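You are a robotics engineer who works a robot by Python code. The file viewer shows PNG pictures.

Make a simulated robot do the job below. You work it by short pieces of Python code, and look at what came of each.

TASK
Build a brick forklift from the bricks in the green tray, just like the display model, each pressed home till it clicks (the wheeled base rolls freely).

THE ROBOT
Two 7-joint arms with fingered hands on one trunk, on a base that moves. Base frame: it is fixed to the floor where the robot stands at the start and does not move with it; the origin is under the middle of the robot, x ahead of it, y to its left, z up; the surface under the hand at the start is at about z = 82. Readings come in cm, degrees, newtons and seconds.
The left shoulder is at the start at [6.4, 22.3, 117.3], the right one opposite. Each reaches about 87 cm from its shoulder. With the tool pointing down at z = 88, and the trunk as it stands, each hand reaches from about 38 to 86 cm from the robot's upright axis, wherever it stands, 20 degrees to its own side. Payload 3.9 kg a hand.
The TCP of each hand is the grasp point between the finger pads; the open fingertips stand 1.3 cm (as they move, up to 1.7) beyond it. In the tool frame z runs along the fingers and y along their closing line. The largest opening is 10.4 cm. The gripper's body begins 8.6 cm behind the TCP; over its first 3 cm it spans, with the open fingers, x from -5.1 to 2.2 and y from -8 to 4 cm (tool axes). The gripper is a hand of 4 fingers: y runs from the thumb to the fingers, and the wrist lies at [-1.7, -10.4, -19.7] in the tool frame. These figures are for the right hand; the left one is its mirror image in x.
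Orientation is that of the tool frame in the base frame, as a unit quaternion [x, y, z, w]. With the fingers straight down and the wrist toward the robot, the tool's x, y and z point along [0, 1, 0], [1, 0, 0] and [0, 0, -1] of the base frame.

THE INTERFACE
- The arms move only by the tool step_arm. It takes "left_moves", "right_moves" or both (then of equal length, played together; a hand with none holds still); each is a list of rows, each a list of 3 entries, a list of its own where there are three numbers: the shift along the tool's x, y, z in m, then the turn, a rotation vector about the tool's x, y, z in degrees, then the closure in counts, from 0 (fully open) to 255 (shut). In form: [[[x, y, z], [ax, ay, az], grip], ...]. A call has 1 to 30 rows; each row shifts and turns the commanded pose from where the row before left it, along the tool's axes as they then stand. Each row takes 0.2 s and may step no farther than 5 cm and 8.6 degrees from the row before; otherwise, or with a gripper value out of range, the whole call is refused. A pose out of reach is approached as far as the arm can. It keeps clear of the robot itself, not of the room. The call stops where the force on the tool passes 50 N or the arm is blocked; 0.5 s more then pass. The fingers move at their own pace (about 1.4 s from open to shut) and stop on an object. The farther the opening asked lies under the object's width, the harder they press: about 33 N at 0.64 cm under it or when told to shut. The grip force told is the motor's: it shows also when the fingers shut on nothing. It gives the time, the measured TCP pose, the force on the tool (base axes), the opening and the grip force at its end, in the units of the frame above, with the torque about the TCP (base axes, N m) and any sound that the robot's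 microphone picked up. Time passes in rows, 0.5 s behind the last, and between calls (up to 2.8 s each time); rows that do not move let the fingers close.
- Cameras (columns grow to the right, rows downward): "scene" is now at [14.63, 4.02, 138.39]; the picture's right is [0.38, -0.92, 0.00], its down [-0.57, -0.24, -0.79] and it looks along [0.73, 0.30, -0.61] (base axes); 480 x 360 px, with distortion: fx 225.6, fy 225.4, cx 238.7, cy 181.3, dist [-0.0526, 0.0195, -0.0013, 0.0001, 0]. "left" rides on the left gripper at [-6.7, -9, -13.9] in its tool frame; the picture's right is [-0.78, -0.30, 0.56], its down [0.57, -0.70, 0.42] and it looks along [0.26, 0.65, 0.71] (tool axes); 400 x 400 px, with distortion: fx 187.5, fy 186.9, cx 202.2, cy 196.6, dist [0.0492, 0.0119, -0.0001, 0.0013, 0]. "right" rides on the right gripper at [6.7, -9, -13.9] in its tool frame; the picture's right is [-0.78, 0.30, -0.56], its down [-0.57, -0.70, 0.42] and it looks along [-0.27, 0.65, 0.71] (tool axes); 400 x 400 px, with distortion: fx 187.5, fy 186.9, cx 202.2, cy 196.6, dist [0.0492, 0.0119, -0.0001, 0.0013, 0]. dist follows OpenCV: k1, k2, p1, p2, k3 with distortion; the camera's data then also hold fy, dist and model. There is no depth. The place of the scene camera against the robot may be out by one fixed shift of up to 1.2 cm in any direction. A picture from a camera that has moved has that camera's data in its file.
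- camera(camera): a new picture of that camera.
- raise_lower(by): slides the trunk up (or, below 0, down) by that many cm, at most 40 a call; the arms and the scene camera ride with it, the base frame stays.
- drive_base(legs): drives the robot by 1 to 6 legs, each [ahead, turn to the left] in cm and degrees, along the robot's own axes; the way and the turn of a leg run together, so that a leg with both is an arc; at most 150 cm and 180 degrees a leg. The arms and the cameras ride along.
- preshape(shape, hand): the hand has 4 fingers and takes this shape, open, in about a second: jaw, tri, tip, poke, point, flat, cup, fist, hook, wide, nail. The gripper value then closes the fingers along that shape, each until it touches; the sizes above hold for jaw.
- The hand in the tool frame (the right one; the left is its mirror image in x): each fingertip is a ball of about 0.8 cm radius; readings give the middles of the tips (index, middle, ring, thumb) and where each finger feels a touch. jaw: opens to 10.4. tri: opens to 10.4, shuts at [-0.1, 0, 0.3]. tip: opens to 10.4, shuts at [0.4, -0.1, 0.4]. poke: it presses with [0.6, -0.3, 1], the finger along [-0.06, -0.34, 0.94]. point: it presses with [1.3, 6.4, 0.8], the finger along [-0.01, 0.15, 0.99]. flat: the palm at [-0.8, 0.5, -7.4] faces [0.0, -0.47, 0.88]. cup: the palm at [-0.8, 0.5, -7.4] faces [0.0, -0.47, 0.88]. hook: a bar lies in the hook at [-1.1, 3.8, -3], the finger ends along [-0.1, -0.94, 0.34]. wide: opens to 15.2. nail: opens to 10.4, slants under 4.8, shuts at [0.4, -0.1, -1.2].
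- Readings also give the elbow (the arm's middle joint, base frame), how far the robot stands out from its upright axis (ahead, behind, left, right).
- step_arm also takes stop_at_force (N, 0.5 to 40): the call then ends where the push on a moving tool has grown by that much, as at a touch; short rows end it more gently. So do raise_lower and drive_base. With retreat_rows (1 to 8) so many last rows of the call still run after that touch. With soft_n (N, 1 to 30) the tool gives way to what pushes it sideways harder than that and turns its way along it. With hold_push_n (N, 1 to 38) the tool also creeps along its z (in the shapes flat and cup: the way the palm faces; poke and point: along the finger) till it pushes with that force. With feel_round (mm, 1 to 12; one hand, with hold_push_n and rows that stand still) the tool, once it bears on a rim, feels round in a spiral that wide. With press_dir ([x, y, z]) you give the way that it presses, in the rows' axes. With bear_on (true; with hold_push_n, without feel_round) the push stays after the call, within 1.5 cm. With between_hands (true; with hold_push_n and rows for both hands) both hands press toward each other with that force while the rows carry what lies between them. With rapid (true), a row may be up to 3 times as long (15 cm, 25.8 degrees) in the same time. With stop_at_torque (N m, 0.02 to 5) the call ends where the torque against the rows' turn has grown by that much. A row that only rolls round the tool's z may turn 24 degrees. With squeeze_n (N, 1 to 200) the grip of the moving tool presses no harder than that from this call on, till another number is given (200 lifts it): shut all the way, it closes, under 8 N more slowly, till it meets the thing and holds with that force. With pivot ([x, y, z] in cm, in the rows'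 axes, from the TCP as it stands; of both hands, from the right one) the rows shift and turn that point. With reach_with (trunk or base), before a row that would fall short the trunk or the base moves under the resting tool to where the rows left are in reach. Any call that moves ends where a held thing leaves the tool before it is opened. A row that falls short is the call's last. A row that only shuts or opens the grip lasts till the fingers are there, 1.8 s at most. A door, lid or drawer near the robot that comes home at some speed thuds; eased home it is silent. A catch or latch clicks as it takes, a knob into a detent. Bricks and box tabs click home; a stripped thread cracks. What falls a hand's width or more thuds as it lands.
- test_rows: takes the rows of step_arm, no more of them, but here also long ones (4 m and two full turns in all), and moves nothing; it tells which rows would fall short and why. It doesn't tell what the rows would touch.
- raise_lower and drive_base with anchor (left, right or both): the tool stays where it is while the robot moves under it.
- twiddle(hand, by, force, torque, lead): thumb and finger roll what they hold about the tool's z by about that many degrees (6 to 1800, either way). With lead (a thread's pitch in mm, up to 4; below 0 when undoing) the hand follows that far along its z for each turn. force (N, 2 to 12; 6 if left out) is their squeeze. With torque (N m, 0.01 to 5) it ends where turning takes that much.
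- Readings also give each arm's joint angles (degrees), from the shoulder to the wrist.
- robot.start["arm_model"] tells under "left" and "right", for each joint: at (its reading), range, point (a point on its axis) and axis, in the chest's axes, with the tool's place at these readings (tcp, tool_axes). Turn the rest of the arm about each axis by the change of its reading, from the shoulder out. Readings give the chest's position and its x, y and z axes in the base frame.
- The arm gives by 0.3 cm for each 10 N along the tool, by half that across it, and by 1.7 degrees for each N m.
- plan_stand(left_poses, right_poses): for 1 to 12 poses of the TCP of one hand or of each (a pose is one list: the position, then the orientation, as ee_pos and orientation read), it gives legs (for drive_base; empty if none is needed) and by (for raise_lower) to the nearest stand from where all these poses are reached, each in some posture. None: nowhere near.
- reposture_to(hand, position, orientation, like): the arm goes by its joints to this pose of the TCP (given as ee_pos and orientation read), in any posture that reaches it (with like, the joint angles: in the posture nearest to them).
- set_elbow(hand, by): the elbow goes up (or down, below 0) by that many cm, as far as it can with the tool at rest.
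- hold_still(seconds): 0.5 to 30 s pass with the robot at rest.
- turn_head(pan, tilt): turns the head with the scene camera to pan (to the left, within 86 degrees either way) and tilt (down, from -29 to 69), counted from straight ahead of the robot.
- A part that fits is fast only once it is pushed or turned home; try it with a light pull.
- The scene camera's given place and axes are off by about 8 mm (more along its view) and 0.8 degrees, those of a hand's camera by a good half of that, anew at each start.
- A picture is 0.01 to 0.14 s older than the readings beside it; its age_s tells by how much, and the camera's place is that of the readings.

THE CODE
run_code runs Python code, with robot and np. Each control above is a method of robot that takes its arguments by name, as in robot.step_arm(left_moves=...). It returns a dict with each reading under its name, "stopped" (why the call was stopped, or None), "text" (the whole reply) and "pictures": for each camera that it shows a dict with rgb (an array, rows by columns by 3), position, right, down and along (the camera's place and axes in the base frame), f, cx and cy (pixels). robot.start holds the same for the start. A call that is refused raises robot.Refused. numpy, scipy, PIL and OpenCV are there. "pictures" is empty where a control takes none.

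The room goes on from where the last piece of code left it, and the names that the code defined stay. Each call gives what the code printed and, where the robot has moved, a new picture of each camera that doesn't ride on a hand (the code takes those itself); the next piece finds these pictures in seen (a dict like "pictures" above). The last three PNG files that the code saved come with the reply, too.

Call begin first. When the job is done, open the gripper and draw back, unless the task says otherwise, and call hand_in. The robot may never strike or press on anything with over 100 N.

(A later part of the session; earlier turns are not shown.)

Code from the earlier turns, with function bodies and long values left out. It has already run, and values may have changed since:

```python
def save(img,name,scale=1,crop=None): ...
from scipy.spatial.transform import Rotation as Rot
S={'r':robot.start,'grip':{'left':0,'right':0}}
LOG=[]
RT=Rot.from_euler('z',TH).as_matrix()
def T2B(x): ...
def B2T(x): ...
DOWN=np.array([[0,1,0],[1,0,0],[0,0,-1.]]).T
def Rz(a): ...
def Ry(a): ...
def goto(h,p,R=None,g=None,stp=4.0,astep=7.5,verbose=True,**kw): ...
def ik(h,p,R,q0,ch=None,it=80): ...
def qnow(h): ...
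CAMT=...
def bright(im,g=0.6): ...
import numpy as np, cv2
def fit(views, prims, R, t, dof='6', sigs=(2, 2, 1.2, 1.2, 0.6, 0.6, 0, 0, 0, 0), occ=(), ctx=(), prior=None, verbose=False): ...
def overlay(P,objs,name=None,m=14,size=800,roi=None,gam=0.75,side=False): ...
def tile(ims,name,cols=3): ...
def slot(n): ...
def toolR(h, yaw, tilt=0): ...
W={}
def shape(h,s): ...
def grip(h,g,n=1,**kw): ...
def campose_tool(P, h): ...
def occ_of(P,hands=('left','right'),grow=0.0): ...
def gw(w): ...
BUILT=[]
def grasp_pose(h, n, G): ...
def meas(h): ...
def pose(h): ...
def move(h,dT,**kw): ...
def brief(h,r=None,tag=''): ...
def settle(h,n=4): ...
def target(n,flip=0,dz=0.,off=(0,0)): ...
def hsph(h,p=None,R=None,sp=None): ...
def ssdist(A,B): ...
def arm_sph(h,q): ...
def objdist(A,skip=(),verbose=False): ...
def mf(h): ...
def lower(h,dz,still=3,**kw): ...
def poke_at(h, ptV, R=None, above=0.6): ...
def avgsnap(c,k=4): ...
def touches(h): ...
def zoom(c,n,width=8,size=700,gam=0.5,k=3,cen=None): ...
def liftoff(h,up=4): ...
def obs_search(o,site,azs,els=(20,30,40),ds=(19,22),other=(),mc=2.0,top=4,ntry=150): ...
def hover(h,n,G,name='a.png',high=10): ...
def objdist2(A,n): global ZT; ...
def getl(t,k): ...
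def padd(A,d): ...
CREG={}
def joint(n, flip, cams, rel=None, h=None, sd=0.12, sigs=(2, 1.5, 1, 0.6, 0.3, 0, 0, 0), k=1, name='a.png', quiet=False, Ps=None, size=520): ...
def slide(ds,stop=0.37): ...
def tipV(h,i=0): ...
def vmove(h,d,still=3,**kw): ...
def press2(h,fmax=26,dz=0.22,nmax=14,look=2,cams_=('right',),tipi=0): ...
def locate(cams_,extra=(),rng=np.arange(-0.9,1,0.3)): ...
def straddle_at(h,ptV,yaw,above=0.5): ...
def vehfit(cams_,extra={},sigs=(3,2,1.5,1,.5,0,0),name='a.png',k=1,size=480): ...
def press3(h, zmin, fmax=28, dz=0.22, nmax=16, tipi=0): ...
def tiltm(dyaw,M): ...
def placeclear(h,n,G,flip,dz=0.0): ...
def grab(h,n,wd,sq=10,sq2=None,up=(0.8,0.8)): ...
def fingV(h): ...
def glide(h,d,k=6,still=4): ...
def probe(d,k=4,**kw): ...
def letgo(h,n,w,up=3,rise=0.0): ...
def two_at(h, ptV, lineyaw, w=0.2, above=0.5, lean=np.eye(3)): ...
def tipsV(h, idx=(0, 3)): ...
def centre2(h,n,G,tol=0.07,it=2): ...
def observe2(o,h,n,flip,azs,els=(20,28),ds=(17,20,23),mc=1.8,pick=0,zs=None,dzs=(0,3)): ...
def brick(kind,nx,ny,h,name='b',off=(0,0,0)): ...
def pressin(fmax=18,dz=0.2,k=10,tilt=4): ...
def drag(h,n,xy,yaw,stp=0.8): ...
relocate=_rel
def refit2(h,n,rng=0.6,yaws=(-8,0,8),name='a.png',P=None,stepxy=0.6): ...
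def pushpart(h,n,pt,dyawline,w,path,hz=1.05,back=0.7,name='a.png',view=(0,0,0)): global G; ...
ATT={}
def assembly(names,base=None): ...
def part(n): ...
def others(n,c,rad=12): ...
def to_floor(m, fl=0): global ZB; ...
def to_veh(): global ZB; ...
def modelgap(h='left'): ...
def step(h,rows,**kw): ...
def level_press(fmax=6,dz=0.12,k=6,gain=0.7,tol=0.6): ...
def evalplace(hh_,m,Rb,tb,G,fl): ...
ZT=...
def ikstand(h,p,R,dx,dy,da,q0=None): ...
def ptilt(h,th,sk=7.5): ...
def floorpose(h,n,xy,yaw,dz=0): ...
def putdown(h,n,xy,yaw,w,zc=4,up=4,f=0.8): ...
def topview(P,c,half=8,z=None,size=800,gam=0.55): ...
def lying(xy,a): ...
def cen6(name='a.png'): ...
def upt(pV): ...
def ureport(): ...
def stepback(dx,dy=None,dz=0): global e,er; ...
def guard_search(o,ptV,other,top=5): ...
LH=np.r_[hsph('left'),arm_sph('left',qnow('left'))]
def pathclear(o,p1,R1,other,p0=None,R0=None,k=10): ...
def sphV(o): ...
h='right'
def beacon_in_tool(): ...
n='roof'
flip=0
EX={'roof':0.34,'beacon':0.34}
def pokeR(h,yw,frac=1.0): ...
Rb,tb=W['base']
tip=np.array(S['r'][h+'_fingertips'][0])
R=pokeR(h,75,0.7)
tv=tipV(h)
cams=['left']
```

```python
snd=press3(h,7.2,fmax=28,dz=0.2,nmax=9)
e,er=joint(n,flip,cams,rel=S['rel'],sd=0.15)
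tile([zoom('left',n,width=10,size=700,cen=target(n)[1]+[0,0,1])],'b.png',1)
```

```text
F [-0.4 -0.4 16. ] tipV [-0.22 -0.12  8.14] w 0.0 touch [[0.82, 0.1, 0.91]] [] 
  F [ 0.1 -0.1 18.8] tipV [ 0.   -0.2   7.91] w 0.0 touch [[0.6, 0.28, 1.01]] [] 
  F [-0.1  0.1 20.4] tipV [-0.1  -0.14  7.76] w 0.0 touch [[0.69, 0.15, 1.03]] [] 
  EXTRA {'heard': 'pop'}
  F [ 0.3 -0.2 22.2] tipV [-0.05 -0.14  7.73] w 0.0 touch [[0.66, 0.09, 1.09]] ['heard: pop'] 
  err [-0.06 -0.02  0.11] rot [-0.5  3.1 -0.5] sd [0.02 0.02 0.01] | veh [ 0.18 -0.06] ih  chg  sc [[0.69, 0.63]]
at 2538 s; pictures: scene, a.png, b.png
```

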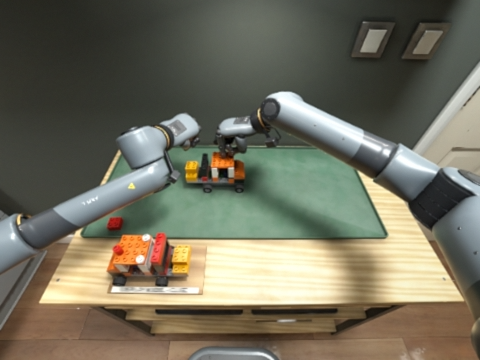

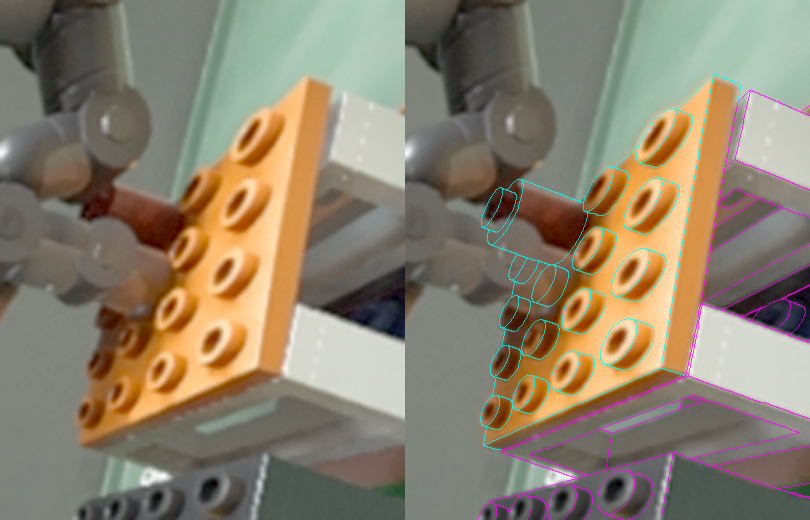

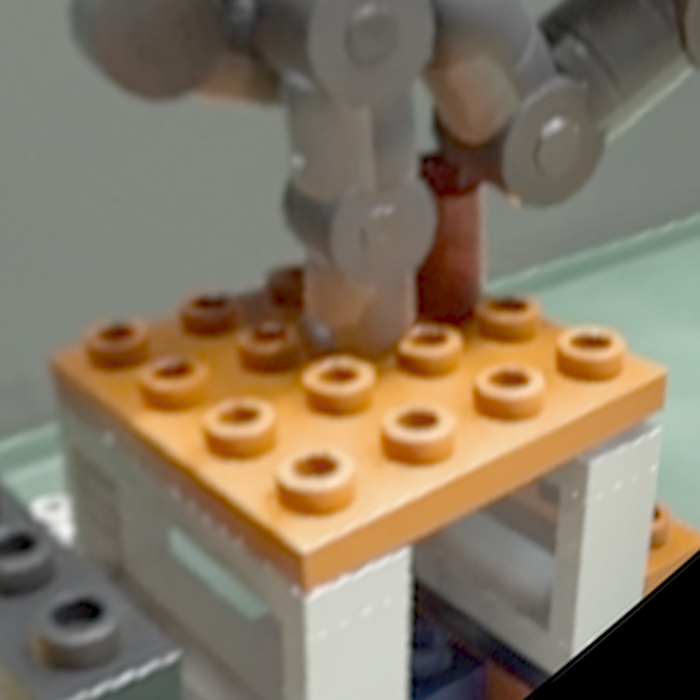

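```python
Rb,tb=W['base']
tile([zoom('left',n,width=16,size=800,cen=tb+Rb@[1,1,4.5],k=4),zoom('right',n,width=16,size=800,cen=tb+Rb@[-1,0,4.5],k=4)],'a.png',2)
save(bright(avgsnap('left',3)['rgb'],0.6),'b.png',2);brief(h);print(LOG[-1][:1800] if 'pop' in LOG[-1] else [t for t in LOG[-6:] if 'pop' in t][0][:600])
```

```text
T [82.89  4.28 93.73] F [ 0.7  0.4 21.9] M [0.13 0.17 0.02] w 0.0 gf 0.1 tips [[0.68, -0.09, 0.33], [-1.13, -0.26, -4.52], [0.66, -0.43, -4.0]] {'mean force': [0.08, 0.38, 22.17], 'touch': [[0.66, 0.09, 1.09], None, None, None]} 
clock: 2537.9
left_ee_pos: [75.78, 44.59, 96.24]
left_orientation: [0.768, 0.54, 0.345, 0.0]
left_wrist_force: [0.3, -0.6, 0.3]
left_mean force: [0.36, 0.34, -0.28]
left_moment: [-0.01, -0.04, 0.02]
left_gripper_width: 0.01
left_grasp_force: 0.0
left_shape: fist
left_fingertips: [[-0.78, -0.5, -5.66], [1.11, -0.73, -5.55], [3.01, -1.03, -6.05], [-2.15, 1.67, -1.81]]
left_joint angles: [31.8, 54.0, -45.1, 111.2, 8.3, -41.1, 23.7]
left_elbow: [24.69, 55.26, 104.06]
right_ee_pos: [76.03, 33.3, 93.73]
right_orientation: [-0.047, 0.99, 0.128, -0.025]
right_wrist_force: [0.5, 0.6, 21.9]
right_mean force: [0.08, 0.38, 22.17]
right_moment: [0.06, 0.2, 0.02]
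right_gripper_width: 0.0
right_grasp_force: 0.1
right_shape: poke
right_fingertips: [[0.68, -0.09, 0.33], [-1.13, -0.26, -4.52], [-3.07, -0.74, -5.34], [0.66, -0.43, -4.0]]
right_touch: [[0.66, 0.09, 1.09], -, -, -]
right_joint angles: [62.4, 39.0, -56.1, 85.5, 96.9, -48.3, -29.3]
right_elbow: [62.74, -11.79, 110.12]
right joints allow a turn about the tool's z of: [180.0, -50.0]
trunk travel left (down, up): [-63.1, 30.9]
robot x, y, heading: [18.63, 7.28, 20.9]
stands out: [68.4, 23.5, 50.7, 41.0]
chest position: [18.4, 7.0, 117.73]
chest axes: [[0.9356, 0.3529, 0.0026], [-0.3529, 0.9356, 0.0001], [-0.0024, -0.0011, 1.0]]
head pan, tilt: [0.1, 47.9]
heard: pop
at 2538 s; pictures: a.png, b.png
```

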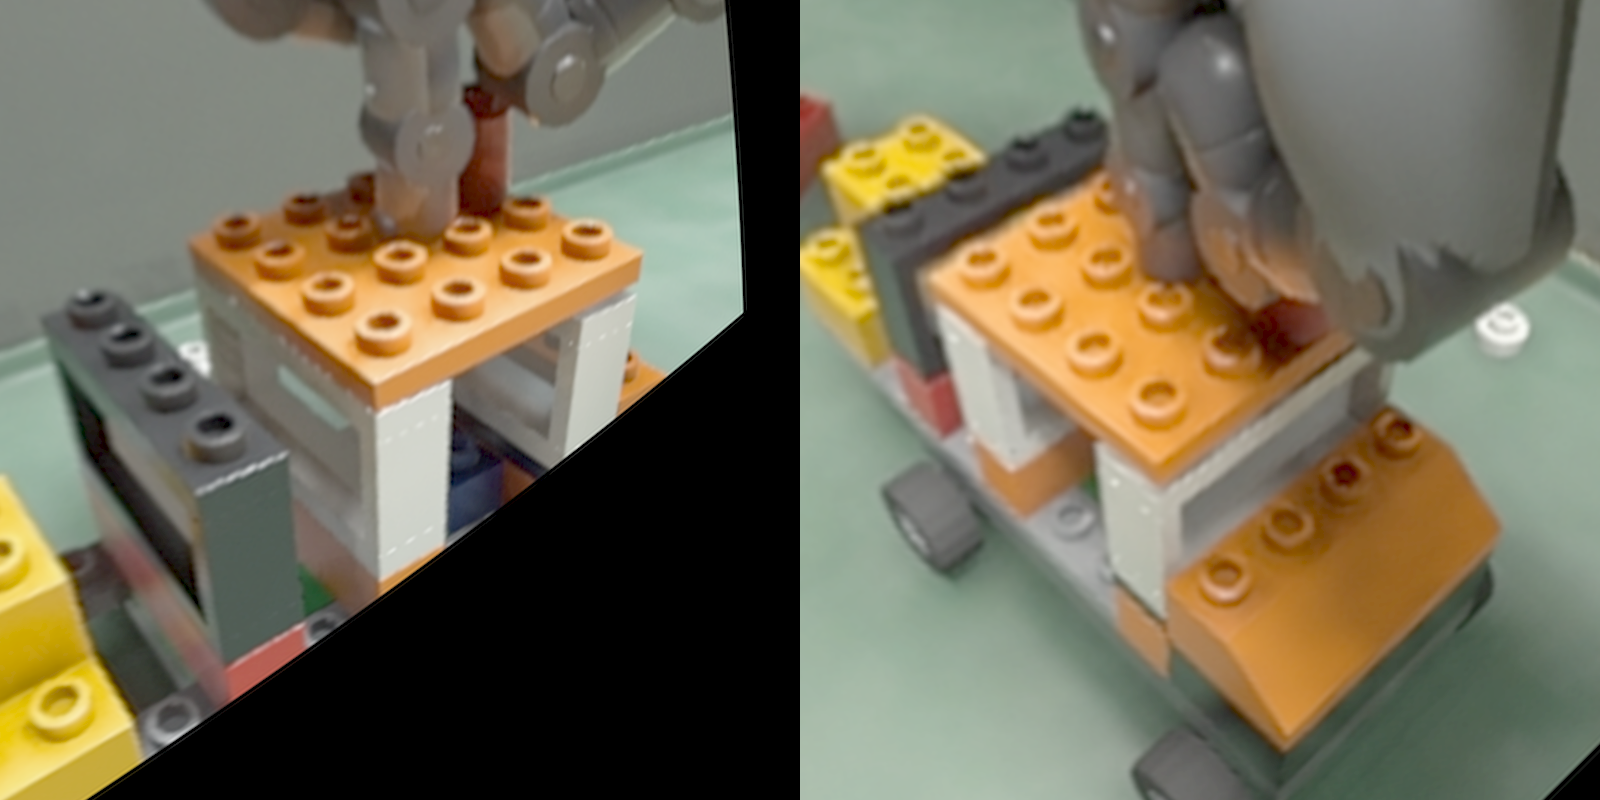

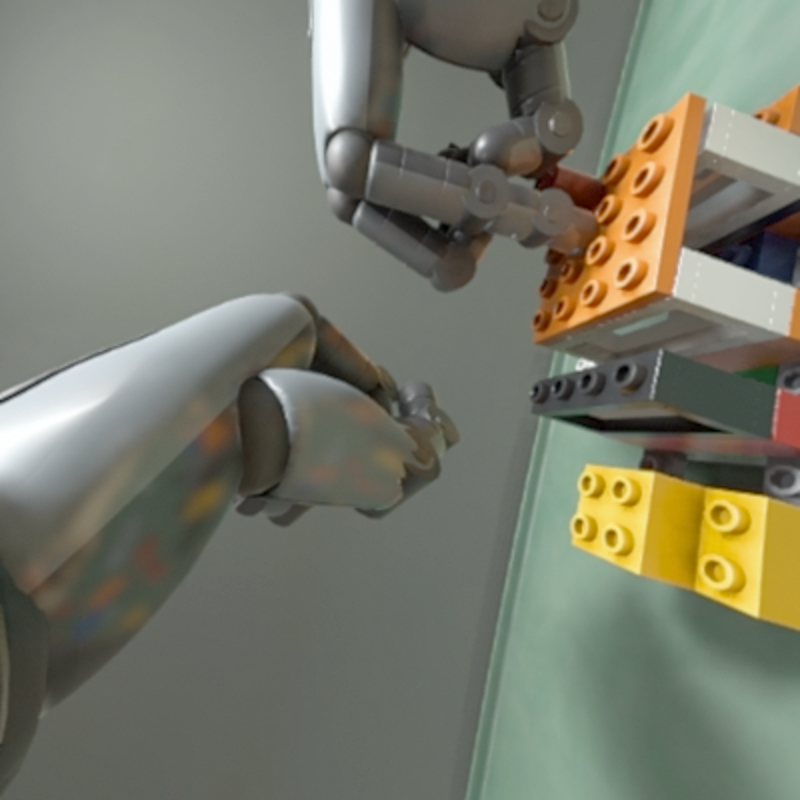

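```python
snd=press3(h,7.2,fmax=33,dz=0.18,nmax=9)
e,er=joint(n,flip,cams,rel=S['rel'],sd=0.15)
tile([zoom('left',n,width=10,size=700,cen=target(n)[1]+[0,0,0.5])],'b.png',1)
```

```text
EXTRA {'heard': 'click'}
  F [-0.   0.3 23.2] tipV [-0.22  0.01  7.59] w 0.0 touch [[0.9, 0.36, 1.1]] ['heard: click'] 
  err [-0.04 -0.03 -0.03] rot [-0.6  0.5 -0.4] sd [0.02 0.02 0.01] | veh [0.12 0.01] ih  chg  sc [[0.69, 0.64]]
at 2539 s; pictures: scene, a.png, b.png
```

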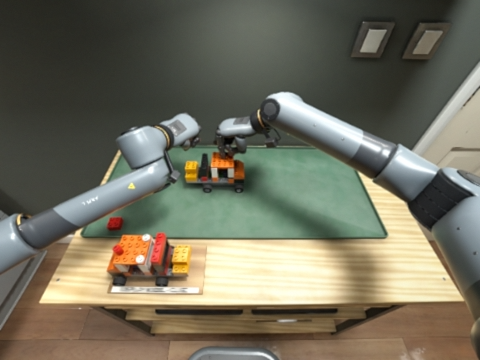

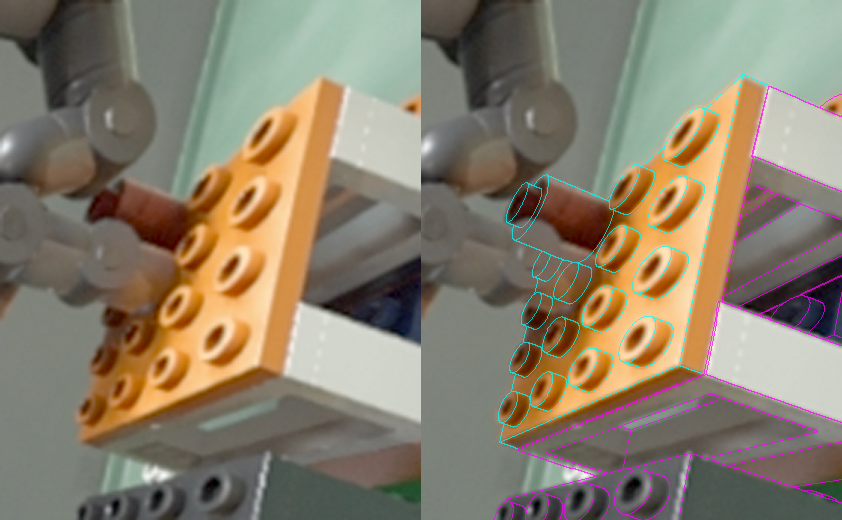

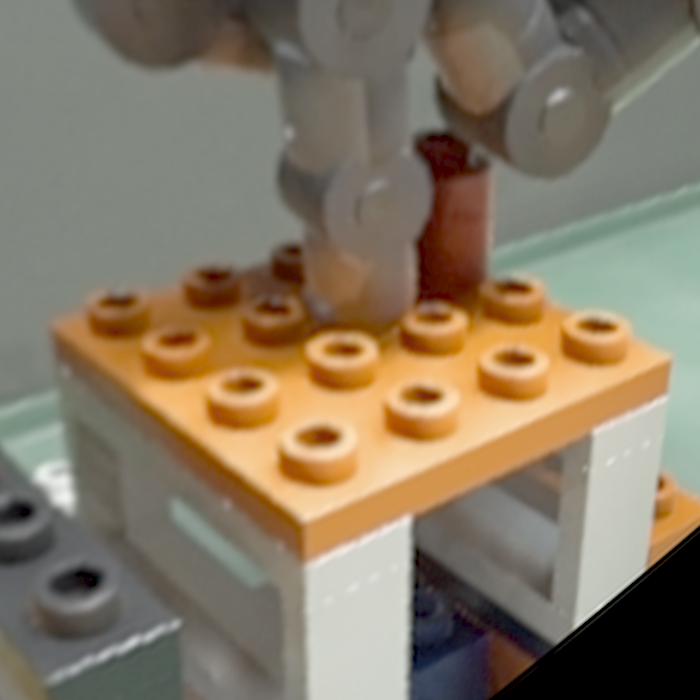

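```python
snd=press3(h,7.1,fmax=31,dz=0.2,nmax=5);settle(h,5);print(S['r'].get('heard'))
k0=len(LOG)
for i in range(5):
    F=mf(h)[2]
    if F<3: break
    lower(h,-min(0.6,(F-1.5)*0.06),still=3);print(mf(h).round(1),tipV(h))
liftoff(h,4);print([getl(t,'heard') for t in LOG[k0:] if getl(t,'heard')])
BUILT.extend(['roof','beacon']);ATT.pop('roof');W['roof']=(np.eye(3),np.zeros(3))
out=vehfit(['left','right'],sigs=(4,3,2,1.5,1,.5,0,0),name='a.png')
tile([zoom('left',n,width=6,size=600,cen=target('beacon')[1]+[0,0,0.6],k=5),zoom('right',n,width=6,size=600,cen=target('beacon')[1]+[0,0,0.6],k=5)],'b.png',2)
```

```text
F [-0.1 -0.1 25.8] tipV [-0.38 -0.    7.57] w 0.0 touch [[0.85, 0.3, 0.97]] [] 
  F [ 0.2 -0.5 28.5] tipV [-0.31  0.    7.55] w 0.0 touch [[0.96, 0.32, 0.95]] [] 
  F [-0.1 -0.  30.5] tipV [-0.31  0.    7.54] w 0.0 touch [[0.89, 0.26, 0.94]] [] 
  F [-0.2 -0.9 34.2] tipV [-0.53 -0.05  7.65] w 0.0 touch [[0.86, -0.12, 0.92], [-0.44, -1.92, -1.99]] [] 
None
[-0.1  0.2 25.2] [ 0.03 -0.15  7.53]
[-0.9 -0.1 16.7] [-0.03 -0.02  7.56]
[-1.3 -0.1  8.4] [-0.19  0.04  7.56]
[-0.4  0.3  3.7] [-0.24  0.05  7.58]
[-0.7 -0.1  1.8] [-0.23  0.02  7.63]
 T [82.92  4.14 93.55] F [-1.3 -0.8  1.5] M [-0.03  0.01 -0.02] w 0.0 gf 0.1 tips [[0.76, 0.13, 0.4], [-1.13, -0.26, -4.52], [0.72, -0.42, -3.97]] {'mean force': [-1.03, -0.45, 0.63], 'touch': [[0.36, 0.19, 0.8], None, None, None]} 
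[]
  veh left [81.98  4.75 85.68] yaw 91.7 [0.68]
  veh right [82.19  4.7  85.68] yaw 91.3 [0.68]
at 2555 s; pictures: scene, a.png, b.png
```

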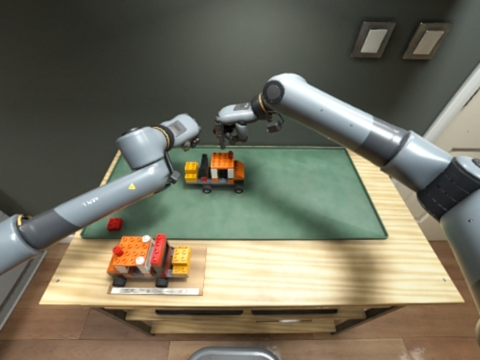

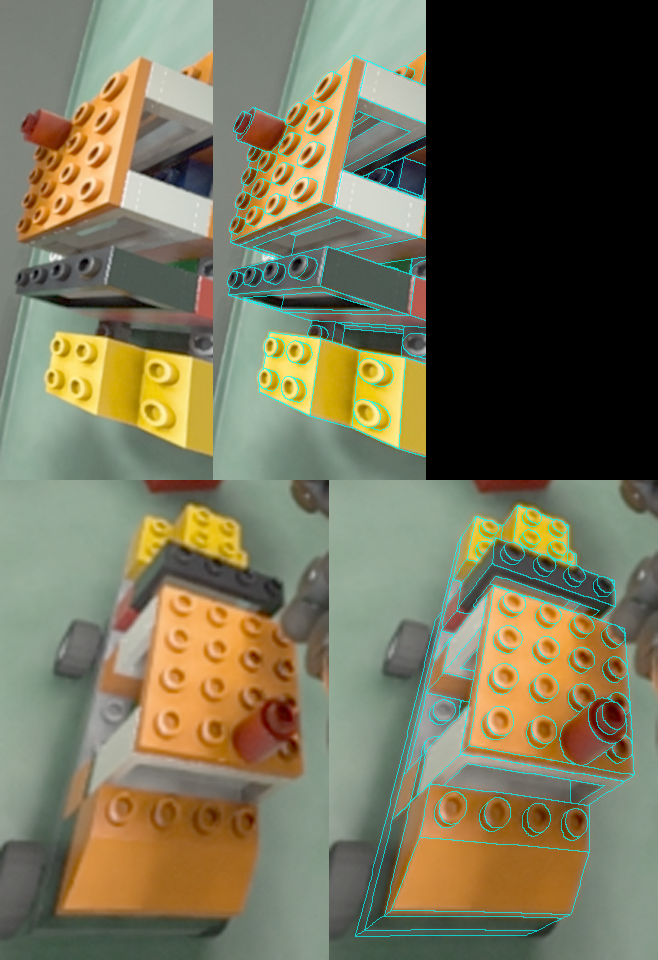

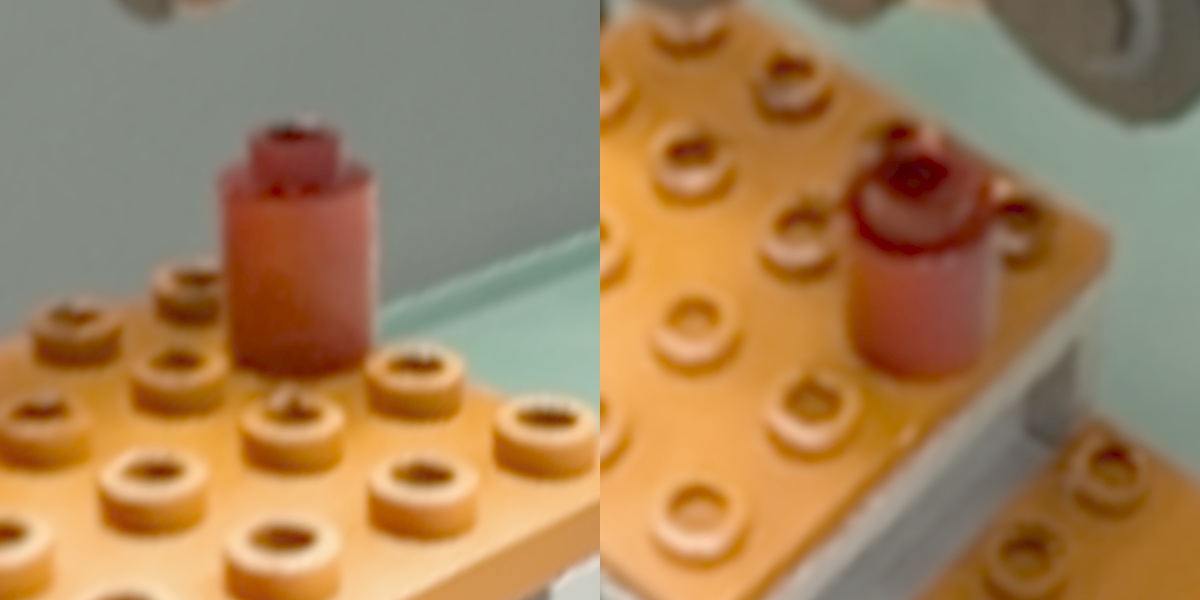

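```python
move(h,[0,-2,3],verbose=False);shape(h,'tri');grip(h,gw(0.15),squeeze_n=10);settle(h,3);print(S['r'][h+'_fingertips'])
bp=slot('beacon')+[0,0,1.92]
straddle_at(h,bp,70,above=1.3)
out=vehfit(['right'],sigs=(3,2,1.5,1,.5,0,0),name=None)
T3=np.array([tipV(h,i) for i in (0,1,3)]);print(T3);c=T3.mean(0)
r=vmove(h,[bp[0]-c[0],bp[1]-c[1],-0.9],still=3,stop_at_force=2);print(np.array([tipV(h,i) for i in (0,1,3)]).mean(0),mf(h))
snd=press3(h,9.3,fmax=7,dz=0.15,nmax=9)
tile([zoom('left',n,width=8,size=600,cen=target('beacon')[1]+[0,0,1.2],k=3)],'b.png',1)
```

```text
[[0.67, 0.82, 0.49], [-1.12, 0.42, 0.42], [-3.07, -0.74, -5.34], [-0.02, -1.01, 0.35]]
straddle [82.79  2.6  97.39] [ 68.  37. -55.  87.  85. -64. -15.] 0.0 51 other 2.9
  veh right [82.05  4.82 85.68] yaw 91.4 [0.69]
[[-1.52 -0.12 11.32]
 [-2.46 -1.79 11.36]
 [-2.73 -0.58 11.52]]
[-2.54 -0.71 10.41] [0.23 0.3  0.4 ]
  F [-0.1 -0.4 -0.3] tipV [-1.94 -0.05 10.29] w 0.01 touch [] [] 
  F [-0.3  0.5  0.2] tipV [-1.81 -0.11 10.14] w 0.01 touch [] [] 
  F [ 0.  -0.2 -0. ] tipV [-1.76 -0.17  9.98] w 0.01 touch [] [] 
  F [-0.1 -0.2  0.6] tipV [-1.68 -0.19  9.85] w 0.01 touch [] [] 
  EXTRA {'heard': 'click'}
  F [-0.4  0.7  3.1] tipV [-1.79 -0.13  9.85] w 0.01 touch [] ['heard: click']
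at 2573 s; pictures: scene, b.png
```

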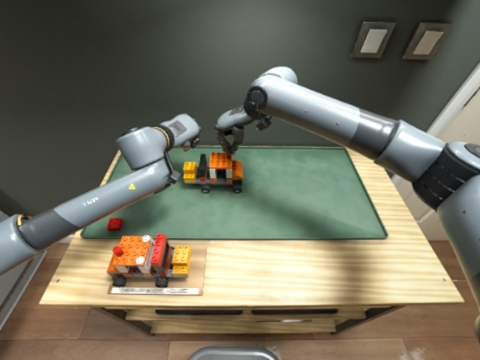

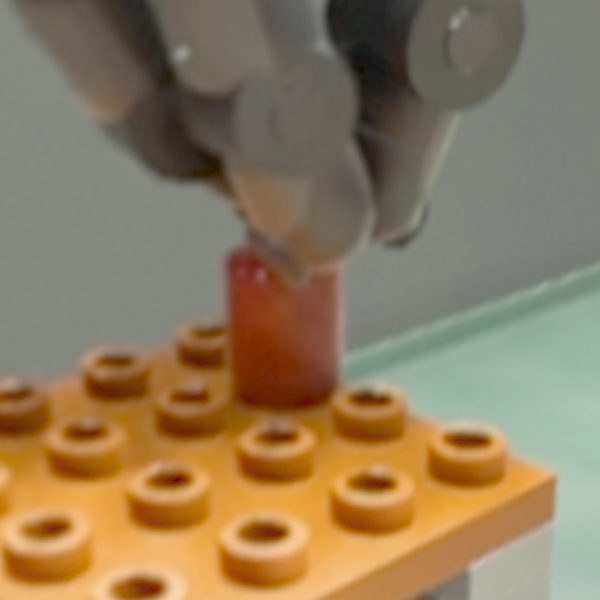

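```python
liftoff(h,5)
for t in LOG:
    s=getl(t,'heard')
    if s: print(getl(t,'clock'),s,end=' | ')
out=vehfit(['left','right'],sigs=(3,2,1.5,1,.5,0,0),name=None)
```

```text
T [82.84  2.4  95.95] F [-0.4  0.1  1.8] M [-0.01  0.   -0.02] w 0.01 gf 4.8 tips [[0.6, 0.5, 0.39], [-1.1, 0.21, 0.38], [-0.1, -0.43, 0.33]] {'mean force': [-0.53, 0.05, 1.18]} 
404.2 click | 533.4 click | 537.1 pop | 564.8 thud | 649.6 click | 787.4 click | 1120.2 click | 1240.8 click | 1300.2 click | 1509.7 click | 1549.4 click | 1584.5 click | 1771.3 click | 1874.1 click | 2023.0 click | 2092.6 click | 2169.4 click | 2354.9 click, click, click | 2441.3 click | 2537.9 pop | 2538.9 click | 2572.5 click |   veh left [81.97  5.13 85.68] yaw 91.7 [0.69]
  veh right [82.    5.09 85.68] yaw 91.4 [0.69]
at 2581 s; pictures: scene
```

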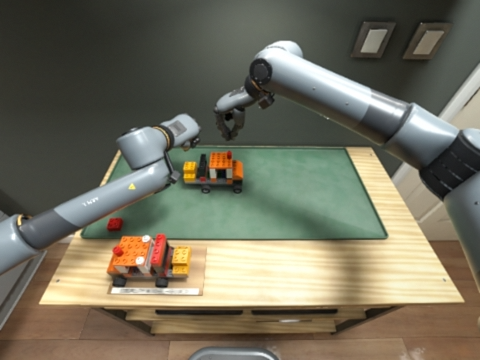

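```python
goto('left',pose('left')[0]+T2B([-1,8,6]),verbose=False,stop_at_force=4);goto('left',T2B([80,32,102]),toolR('left',-45),verbose=False)
move(h,[0,-12,1],verbose=False);shape(h,'tip');grip(h,gw(3.0));settle(h,3)
W['l_r'],W['l_l']=W['l_l'],W['l_r']   # the two lights are alike: the far-rim one goes to the near corner
def evalpose(h,p,R,skip,sp=None):
    q,e_,mm=ik(h,p,R,qnow(h));A=hsph(h,p,R,sp);far=np.linalg.norm(A[:,:3]-p,axis=1)>3.2;z=ZT
    return round(float(e_),1),round(mm),objdist2(A[far],skip),round(float(objdist(arm_sph(h,q))[0]),1),round(float((A[far,2]-A[far,3]).min()-ZT),1)
def roundpose(h,c,line,th,tp,hz=0.85):
    s=1 if h=='right' else -1;R=RT@Rz(line-17*s)@DOWN@ptilt(h,th,17);return c+[0,0,hz]-R@np.array(tp),R
tp=(0.4,-0.2,0.36)
for th in (35,-35):
    for line in (-20,0,20,45,70,95):
        print(th,line,'pick',evalpose(h,*roundpose(h,W['l_l'][1],line,th,tp),'l_l'))
    for line in (35,45,55): print(th,line,'   place',evalpose(h,*roundpose(h,target('l_l',0,0.33)[1],line,th,tp),'l_l'))
```

```text
35 -20 pick (0.0, 32, (0.46, 'base'), 1.1, 1.1)
35 0 pick (0.0, 38, (2.7, 'wall'), 4.4, 1.1)
35 20 pick (0.1, 19, (1.57, 'wall'), 8.0, 1.1)
35 45 pick (6.0, 22, (-1.23, 'wall'), 8.4, 1.1)
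35 70 pick (10.8, 22, (-4.39, 'wall'), 8.1, 1.1)
35 95 pick (14.7, 22, (-5.5, 'wall'), 7.8, 1.1)
35 35    place (0.0, 49, (-0.68, 'base'), 13.5, 11.7)
35 45    place (0.0, 55, (-0.5, 'base'), 13.0, 11.7)
35 55    place (0.0, 51, (-0.24, 'base'), 12.8, 11.7)
-35 -20 pick (10.2, 11, (1.66, 'wall'), 6.8, 0.8)
-35 0 pick (5.6, 6, (1.23, 'base'), 3.4, 0.8)
-35 20 pick (1.7, 2, (-2.25, 'base'), 1.6, 0.8)
-35 45 pick (0.0, 29, (-3.0, 'base'), -0.1, 0.8)
-35 70 pick (0.0, 38, (-3.0, 'base'), 0.0, 0.8)
-35 95 pick (0.0, 43, (-0.77, 'base'), 4.5, 0.8)
-35 35    place (0.0, 21, (1.84, 'base'), 9.4, 11.3)
-35 45    place (0.0, 28, (1.72, 'base'), 9.3, 11.3)
-35 55    place (0.0, 37, (1.53, 'base'), 9.6, 11.3)
at 2592 s; pictures: scene
```

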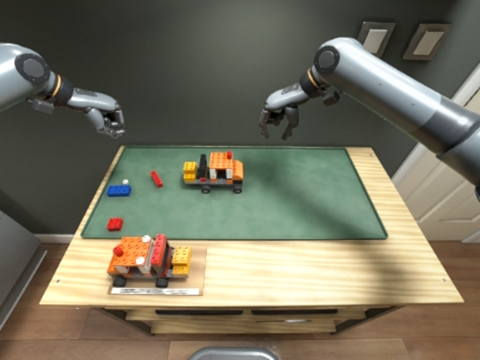

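```python
n='l_l';W[n]=(RT@Rz(-90+3),W[n][1])
G=dict(dyaw=73,pt=(0,0,0.85),tp=(0.4,-0.2,0.36),w=3.2,hov=2.2,tilt=ptilt(h,35,17))
p,R=grasp_pose(h,n,G);print(pathclear(h,p+[0,0,14],R,LH+[0,0,100,0]),pathclear(h,p+[0,0,2.2],R,LH+[0,0,100,0],p+[0,0,14],R))
P=hover(h,n,G,high=14,name='b.png')
```

```text
[69.1  2.6] [71.9  1.6]
hover [95.48  3.78 83.39] yaw -11 [ 59.  15. -55.  51.  48. -42.  71.] 0.0 38 other arm 24.2 forearm (np.float64(4.947754431450228), 'base')
refit l_l [95.49  4.26 82.5 ] yaw -87.0 moved [ 0.12 -0.08  0.  ] 0.0 [0.75]
  clearance at grasp (np.float64(-0.20445382227561026), 'floor') excl. floor (2.45, 'wall') x range low 92.0 99.8 y -2.5 5.1
at 2604 s; pictures: scene, b.png
```

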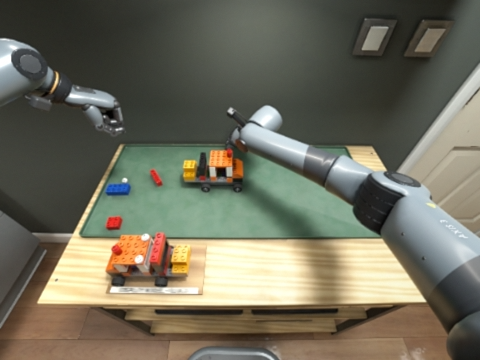

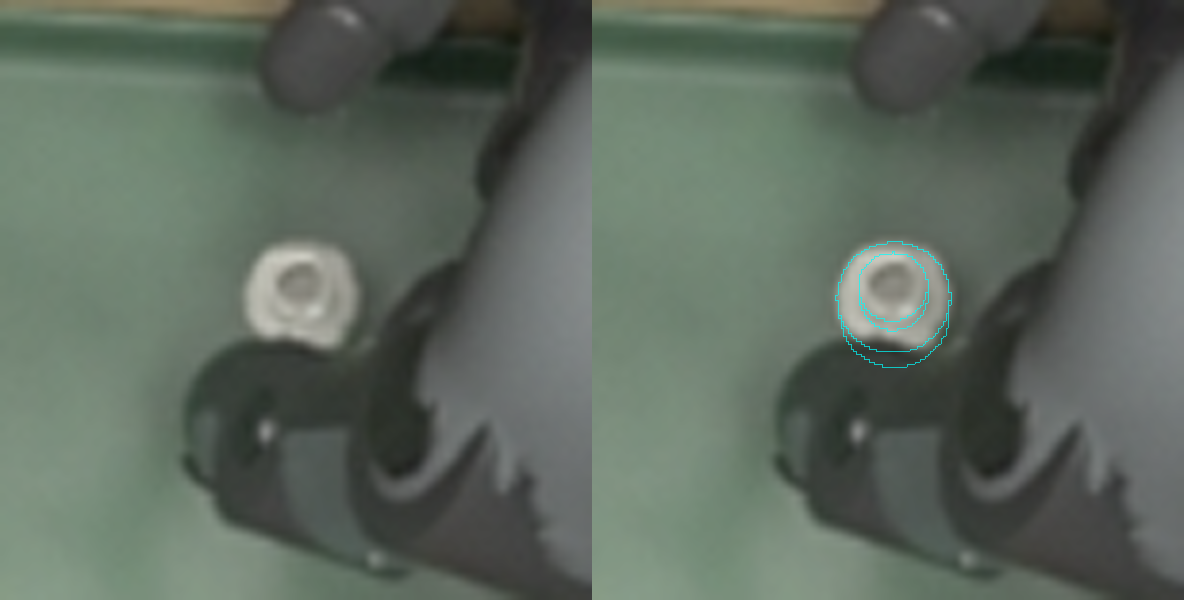

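```python
def rimgap(A):
    X=B2T(A[:,:3]);xr=98.9-0.014*(X[:,1]-4);return np.hypot(np.maximum(np.abs(X[:,0]-xr-0.25)-0.25,0),np.maximum(X[:,2]-83.5,0))-A[:,3]
for line in (0,-10,-20):
  for th in (35,28):
    p,R=roundpose(h,W[n][1],line,th,G['tp']);A=hsph(h,p,R);g=rimgap(A);i=np.argsort(g)[:2];print(line,th,g[i].round(2),np.c_[B2T(A[i,:3]),A[i,3]].round(1).tolist(),evalpose(h,p,R,n))
ft=np.array(S['r'][h+'_fingertips']);p,R=grasp_pose(h,n,G);print(ft,B2T(p+R@ft[0]),B2T(p+R@ft[3]))
```

```text
0 35 [-0.24 -0.24] [[98.6, 3.3, 84.1, 0.9], [98.6, 3.3, 84.1, 0.9]] (0.0, 39, (2.59, 'wall'), 4.5, 1.1)
0 28 [-0.2  -0.14] [[98.2, 3.8, 83.7, 0.9], [98.6, 3.4, 84.2, 0.9]] (0.0, 37, (2.59, 'wall'), 3.6, 1.4)
-10 35 [-0.11 -0.11] [[98.4, 2.7, 84.1, 0.9], [98.4, 2.7, 84.1, 0.9]] (0.0, 37, (2.18, 'base'), 2.8, 1.1)
-10 28 [-0.07 -0.03] [[98.1, 3.3, 83.7, 0.9], [98.4, 2.8, 84.2, 0.9]] (0.0, 35, (1.66, 'base'), 2.2, 1.4)
-20 35 [0.12 0.12] [[98.1, 2.3, 84.1, 0.9], [98.1, 2.3, 84.1, 0.9]] (0.0, 33, (0.59, 'base'), 1.2, 1.1)
-20 28 [0.14 0.16] [[97.9, 2.8, 83.7, 0.9], [98.1, 2.4, 84.2, 0.9]] (0.0, 32, (0.24, 'base'), 1.3, 1.4)
[[ 0.91  2.15  0.47]
 [-1.11 -0.24 -4.58]
 [-3.   -0.82 -5.37]
 [-0.07 -2.46  0.27]] [97.89  4.28 83.15] [93.19  4.26 83.54]
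at 2604 s; pictures: none, as the robot has not moved
```

```python
def lineR(h,line,th):
    s=1 if h=='right' else -1;d=np.array([0.9*s,2.9,0.14]);d/=np.linalg.norm(d)
    z=np.array([0,0,1.])-d*d[2];z/=np.linalg.norm(z);B=np.c_[np.cross(d,z),d,z]
    return RT@Rz(line)@DOWN@Ry(th)@B.T
def rpose(h,c,line,th,hz=0.86,dy=0):
    s=1 if h=='right' else -1;R=lineR(h,line,th);u=RT@Rz(line)@[1,0,0];return c+[0,0,hz]+u*dy-R@np.array([0.38*s,-0.12,0.34]),R
def tipsT(h):
    p,R=meas(h);ft=np.array(S['r'][h+'_fingertips']);return B2T(p+R@ft[0]),B2T(p+R@ft[3])
def seelight(h,n,name='a.png',k=3):
    P=avgsnap(h,k);R2,t2,inf=fit([P],part(n),*W[n],'xy',sigs=(2,1.5,1,.5,0,0),occ=occ_of(P));W[n]=(R2,t2)
    p,R=campose_tool(P,h);s=1 if h=='right' else -1;d=t2-(p+R@np.array([0.38*s,-0.12,0.34]));print('  light',B2T(t2),'from pinch centre',B2T(d),inf['sc'])
    if name: overlay(P,[(part(n),R2,t2)],name,m=30,size=500,side=True,gam=0.6)
    return d
line,th=-8,33
grip(h,gw(2.6));settle(h,3)
p,R=rpose(h,W[n][1],line,th,dy=-0.2);A=hsph(h,p,R);print(rimgap(A).min(),evalpose(h,p,R,n),[B2T(p+R@np.array(S['r'][h+'_fingertips'][i])) for i in (0,3)])
goto(h,p+[0,0,1.6],R,verbose=False,stop_at_force=3);settle(h,2);d=seelight(h,n)
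p,R=rpose(h,W[n][1],line,th,dy=-0.2);goto(h,p+[0,0,0.35],R,verbose=False,stop_at_force=2);settle(h,3);brief(h);d=seelight(h,n);print(tipsT(h))
```

```text
0.2516165905184745 (0.0, 37, (1.55, 'base'), 2.2, 1.4) [array([97.45,  3.87, 83.21]), array([93.29,  4.79, 83.45])]
  light [95.48  4.26 82.5 ] from pinch centre [ 0.25 -0.13 -2.46] [0.75]
 T [95.19  3.79 83.9 ] F [-0.2  0.7 -0.5] M [-0.   -0.01  0.  ] w 2.29 gf 0.1 tips [[0.86, 2.02, 0.51], [-1.11, -0.24, -4.58], [-0.01, -2.15, 0.29]] {'mean force': [-0.23, 0.26, -0.01]} 
  light [95.6   4.29 82.5 ] from pinch centre [ 0.29  0.   -1.27] [0.75]
(array([97.43,  3.89, 83.68]), array([93.27,  4.8 , 83.92]))
at 2608 s; pictures: scene, a.png
```

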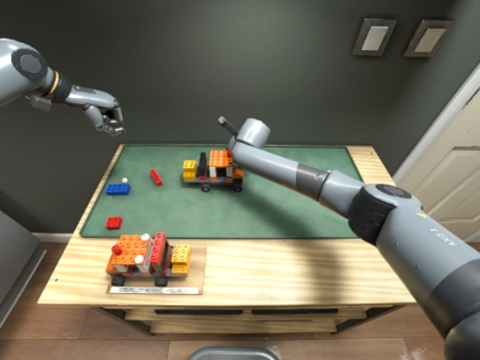

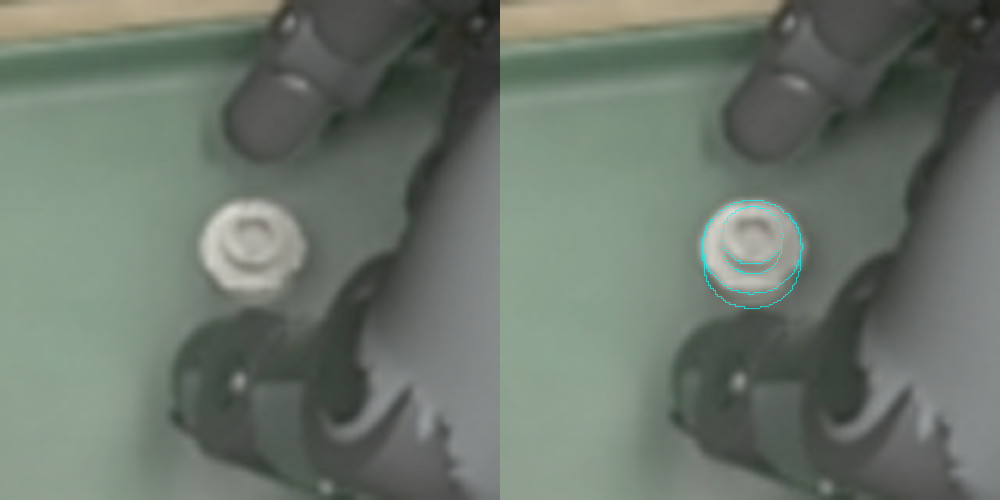

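```python
def feelfloor(h,dz=0.08,nmax=10,f=0.6):
    for i in range(nmax):
        r=lower(h,dz,still=5);t=touches(h);print('   z',[round(float(x[2]),2) for x in tipsT(h)],'F %.1f'%mf(h)[2],t)
        if mf(h)[2]>f or t: break
move(h,[0.08,0,0],verbose=False)
feelfloor(h)
d=seelight(h,n)
```

```text
z [83.59, 83.83] F 0.0 []
   z [83.36, 83.6] F 0.2 []
   z [83.34, 83.58] F -0.2 []
   z [83.34, 83.57] F 0.9 [[0.36, 2.19, 1.31]]
  light [95.49  4.23 82.5 ] from pinch centre [ 0.18 -0.04 -0.95] [0.77]
at 2614 s; pictures: scene, a.png
```

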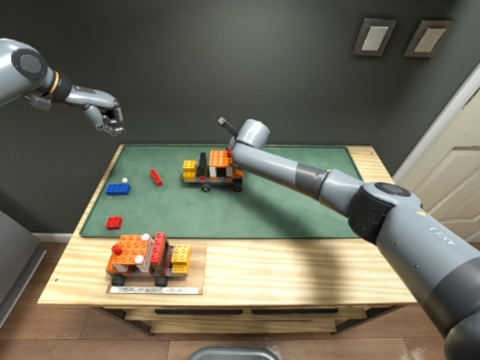

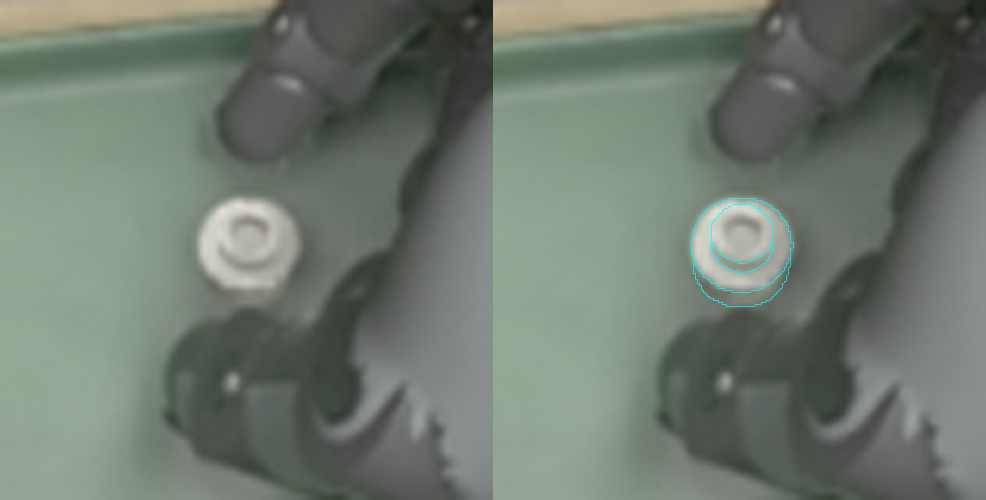

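```python
lower(h,-0.05,still=3)
r=step(h,[[[0,0,0],[0,0,0],255]]*8,squeeze_n=3);brief(h,r);print(tipsT(h))
d=seelight(h,n,'b.png')
r=move(h,[-0.3,-2,0],stp=0.7,verbose=False,stop_at_force=3);settle(h,2);brief(h)
W[n]=(W[n][0],W[n][1]+T2B([-0.3,-2,0]));d=seelight(h,n)
```

```text
T [95.25  3.73 83.61] F [0.9 0.1 3.1] M [0.   0.01 0.02] w 0.35 gf 3.1 tips [[0.82, 0.92, 0.38], [-1.07, -0.31, -5.23], [0.0, -1.12, 0.24]] {'mean force': [0.21, 0.19, 1.91], 'touch': [[0.48, 0.51, 0.68], None, None, [-0.05, -0.63, 0.74]]} 
(array([96.46,  4.18, 83.62]), array([94.26,  4.31, 83.55]))
  light [95.76  4.26 82.5 ] from pinch centre [ 0.52 -0.09 -1.21] [0.62]
  EXTRA {'stopped in row 2 (right hand)': "the force on the tool changed by as much as was asked; the commanded pose now lies on the row's line, as far along as the tool got"}
STOP stopped in row 2 (right hand): the force on the tool changed by as much as was asked; the commanded pose now lies on the row's line, as far along as the tool got
right at T [95.13  3.66 83.75] err 1.87 0.1 F [0.9, -0.5, -0.2] w 0.27
  EXTRA {'stopped in row 2 (right hand)': 'the held thing left the tool; the commanded pose is now the measured one'}
 T [95.1   3.63 83.61] F [ 0.2 -0.9 -0.3] M [0.02 0.02 0.01] w 0.01 gf 3.2 tips [[0.75, 0.41, 0.43], [-1.08, -0.32, -4.62], [0.04, -0.69, 0.28]] {'mean force': [-0.51, -0.15, -0.02]} stopped in row 2 (right hand): the held thing left the tool; the commanded pose is now the measured one
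  light [96.45  2.6  82.5 ] from pinch centre [ 1.09 -1.37 -0.97] [0.78]
at 2620 s; pictures: scene, b.png, a.png
```

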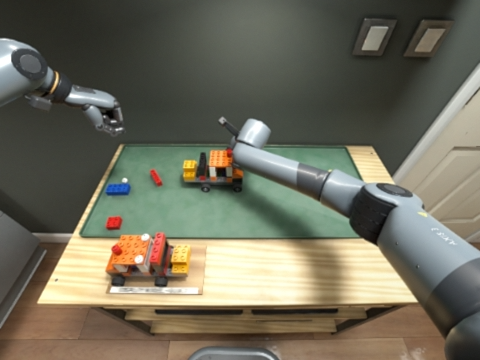

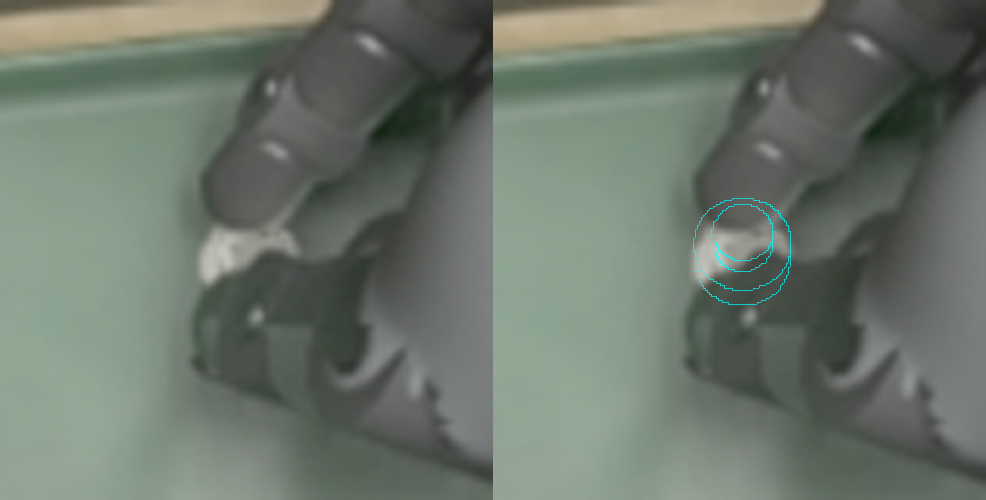

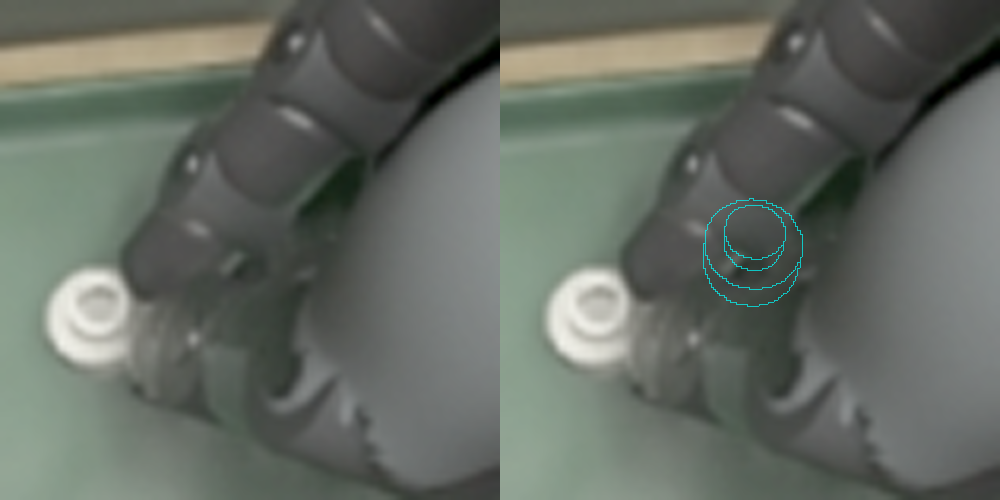

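```python
move(h,[0,-0.3,2.5],verbose=False,stop_at_force=3);grip(h,gw(4),squeeze_n=5);settle(h,3)
P=relocate(h,n,W[n][0],T2B([95.4,5.1,ZT]),rng=1.2,name='b.png')
move(h,[0,-3,12],verbose=False,stop_at_force=4)
goto(h,T2B([78,-20,95]),toolR(h,0),verbose=False);shape(h,'nail');goto(h,T2B([78,-20,86]),verbose=False)
o='left';shape(o,'fist')
site=T2B([78,-20,85.3]);oth=[np.r_[hsph(h),arm_sph(h,qnow(h))],np.r_[hsph(h,pose(h)[0]-[0,0,3.5],pose(h)[1]),arm_sph(h,qnow(h))]]
O=obs_search(o,site,(95,105,115),(8,14,20),ds=(14,17,20),other=oth,mc=1.8,top=3,ntry=250)
```

```text
refit l_l [95.35  5.26 82.5 ] yaw -87.0 moved [-0.05  0.16  0.  ] 0.0 [0.79]
[87.7 -9.8 85.7] (105, 20, 20, 0.1, -0.62) hand 3.9 obj 2.3 [ 56.  25. -67.  80.  38. -33. -17.] 48
at 2634 s; pictures: scene, b.png
```

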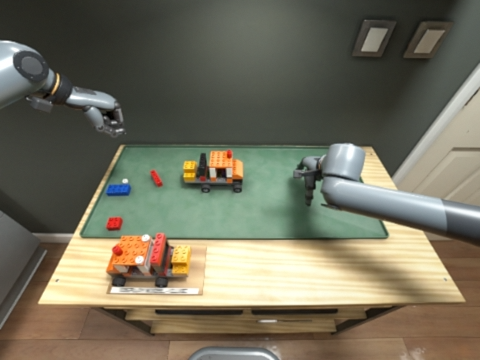

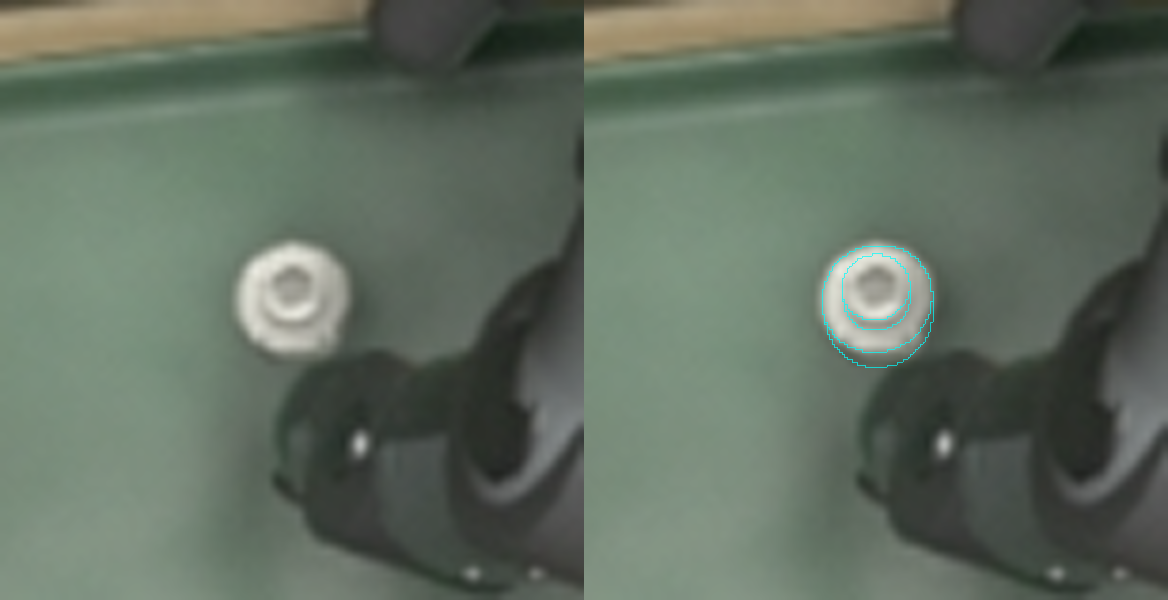

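```python
import inspect
oth=np.r_[hsph('right'),arm_sph('right',qnow('right'))]
p1,R1=O[0][1],O[0][2]
pm=np.r_[(p1+T2B([0,5,0]))[:2],102]
print(pathclear('left',pm,R1,oth),pathclear('left',p1,R1,oth,pm,R1))
print(B2T(pm),B2T(p1), B2T(p1+R1@CAMT['left'][0]))
```

```text
[12.4  7. ] [3.9 2.3]
[ 87.72  -4.85 102.  ] [87.72 -9.85 85.66] [73.14 -1.85 92.14]
at 2634 s; pictures: none, as the robot has not moved
```

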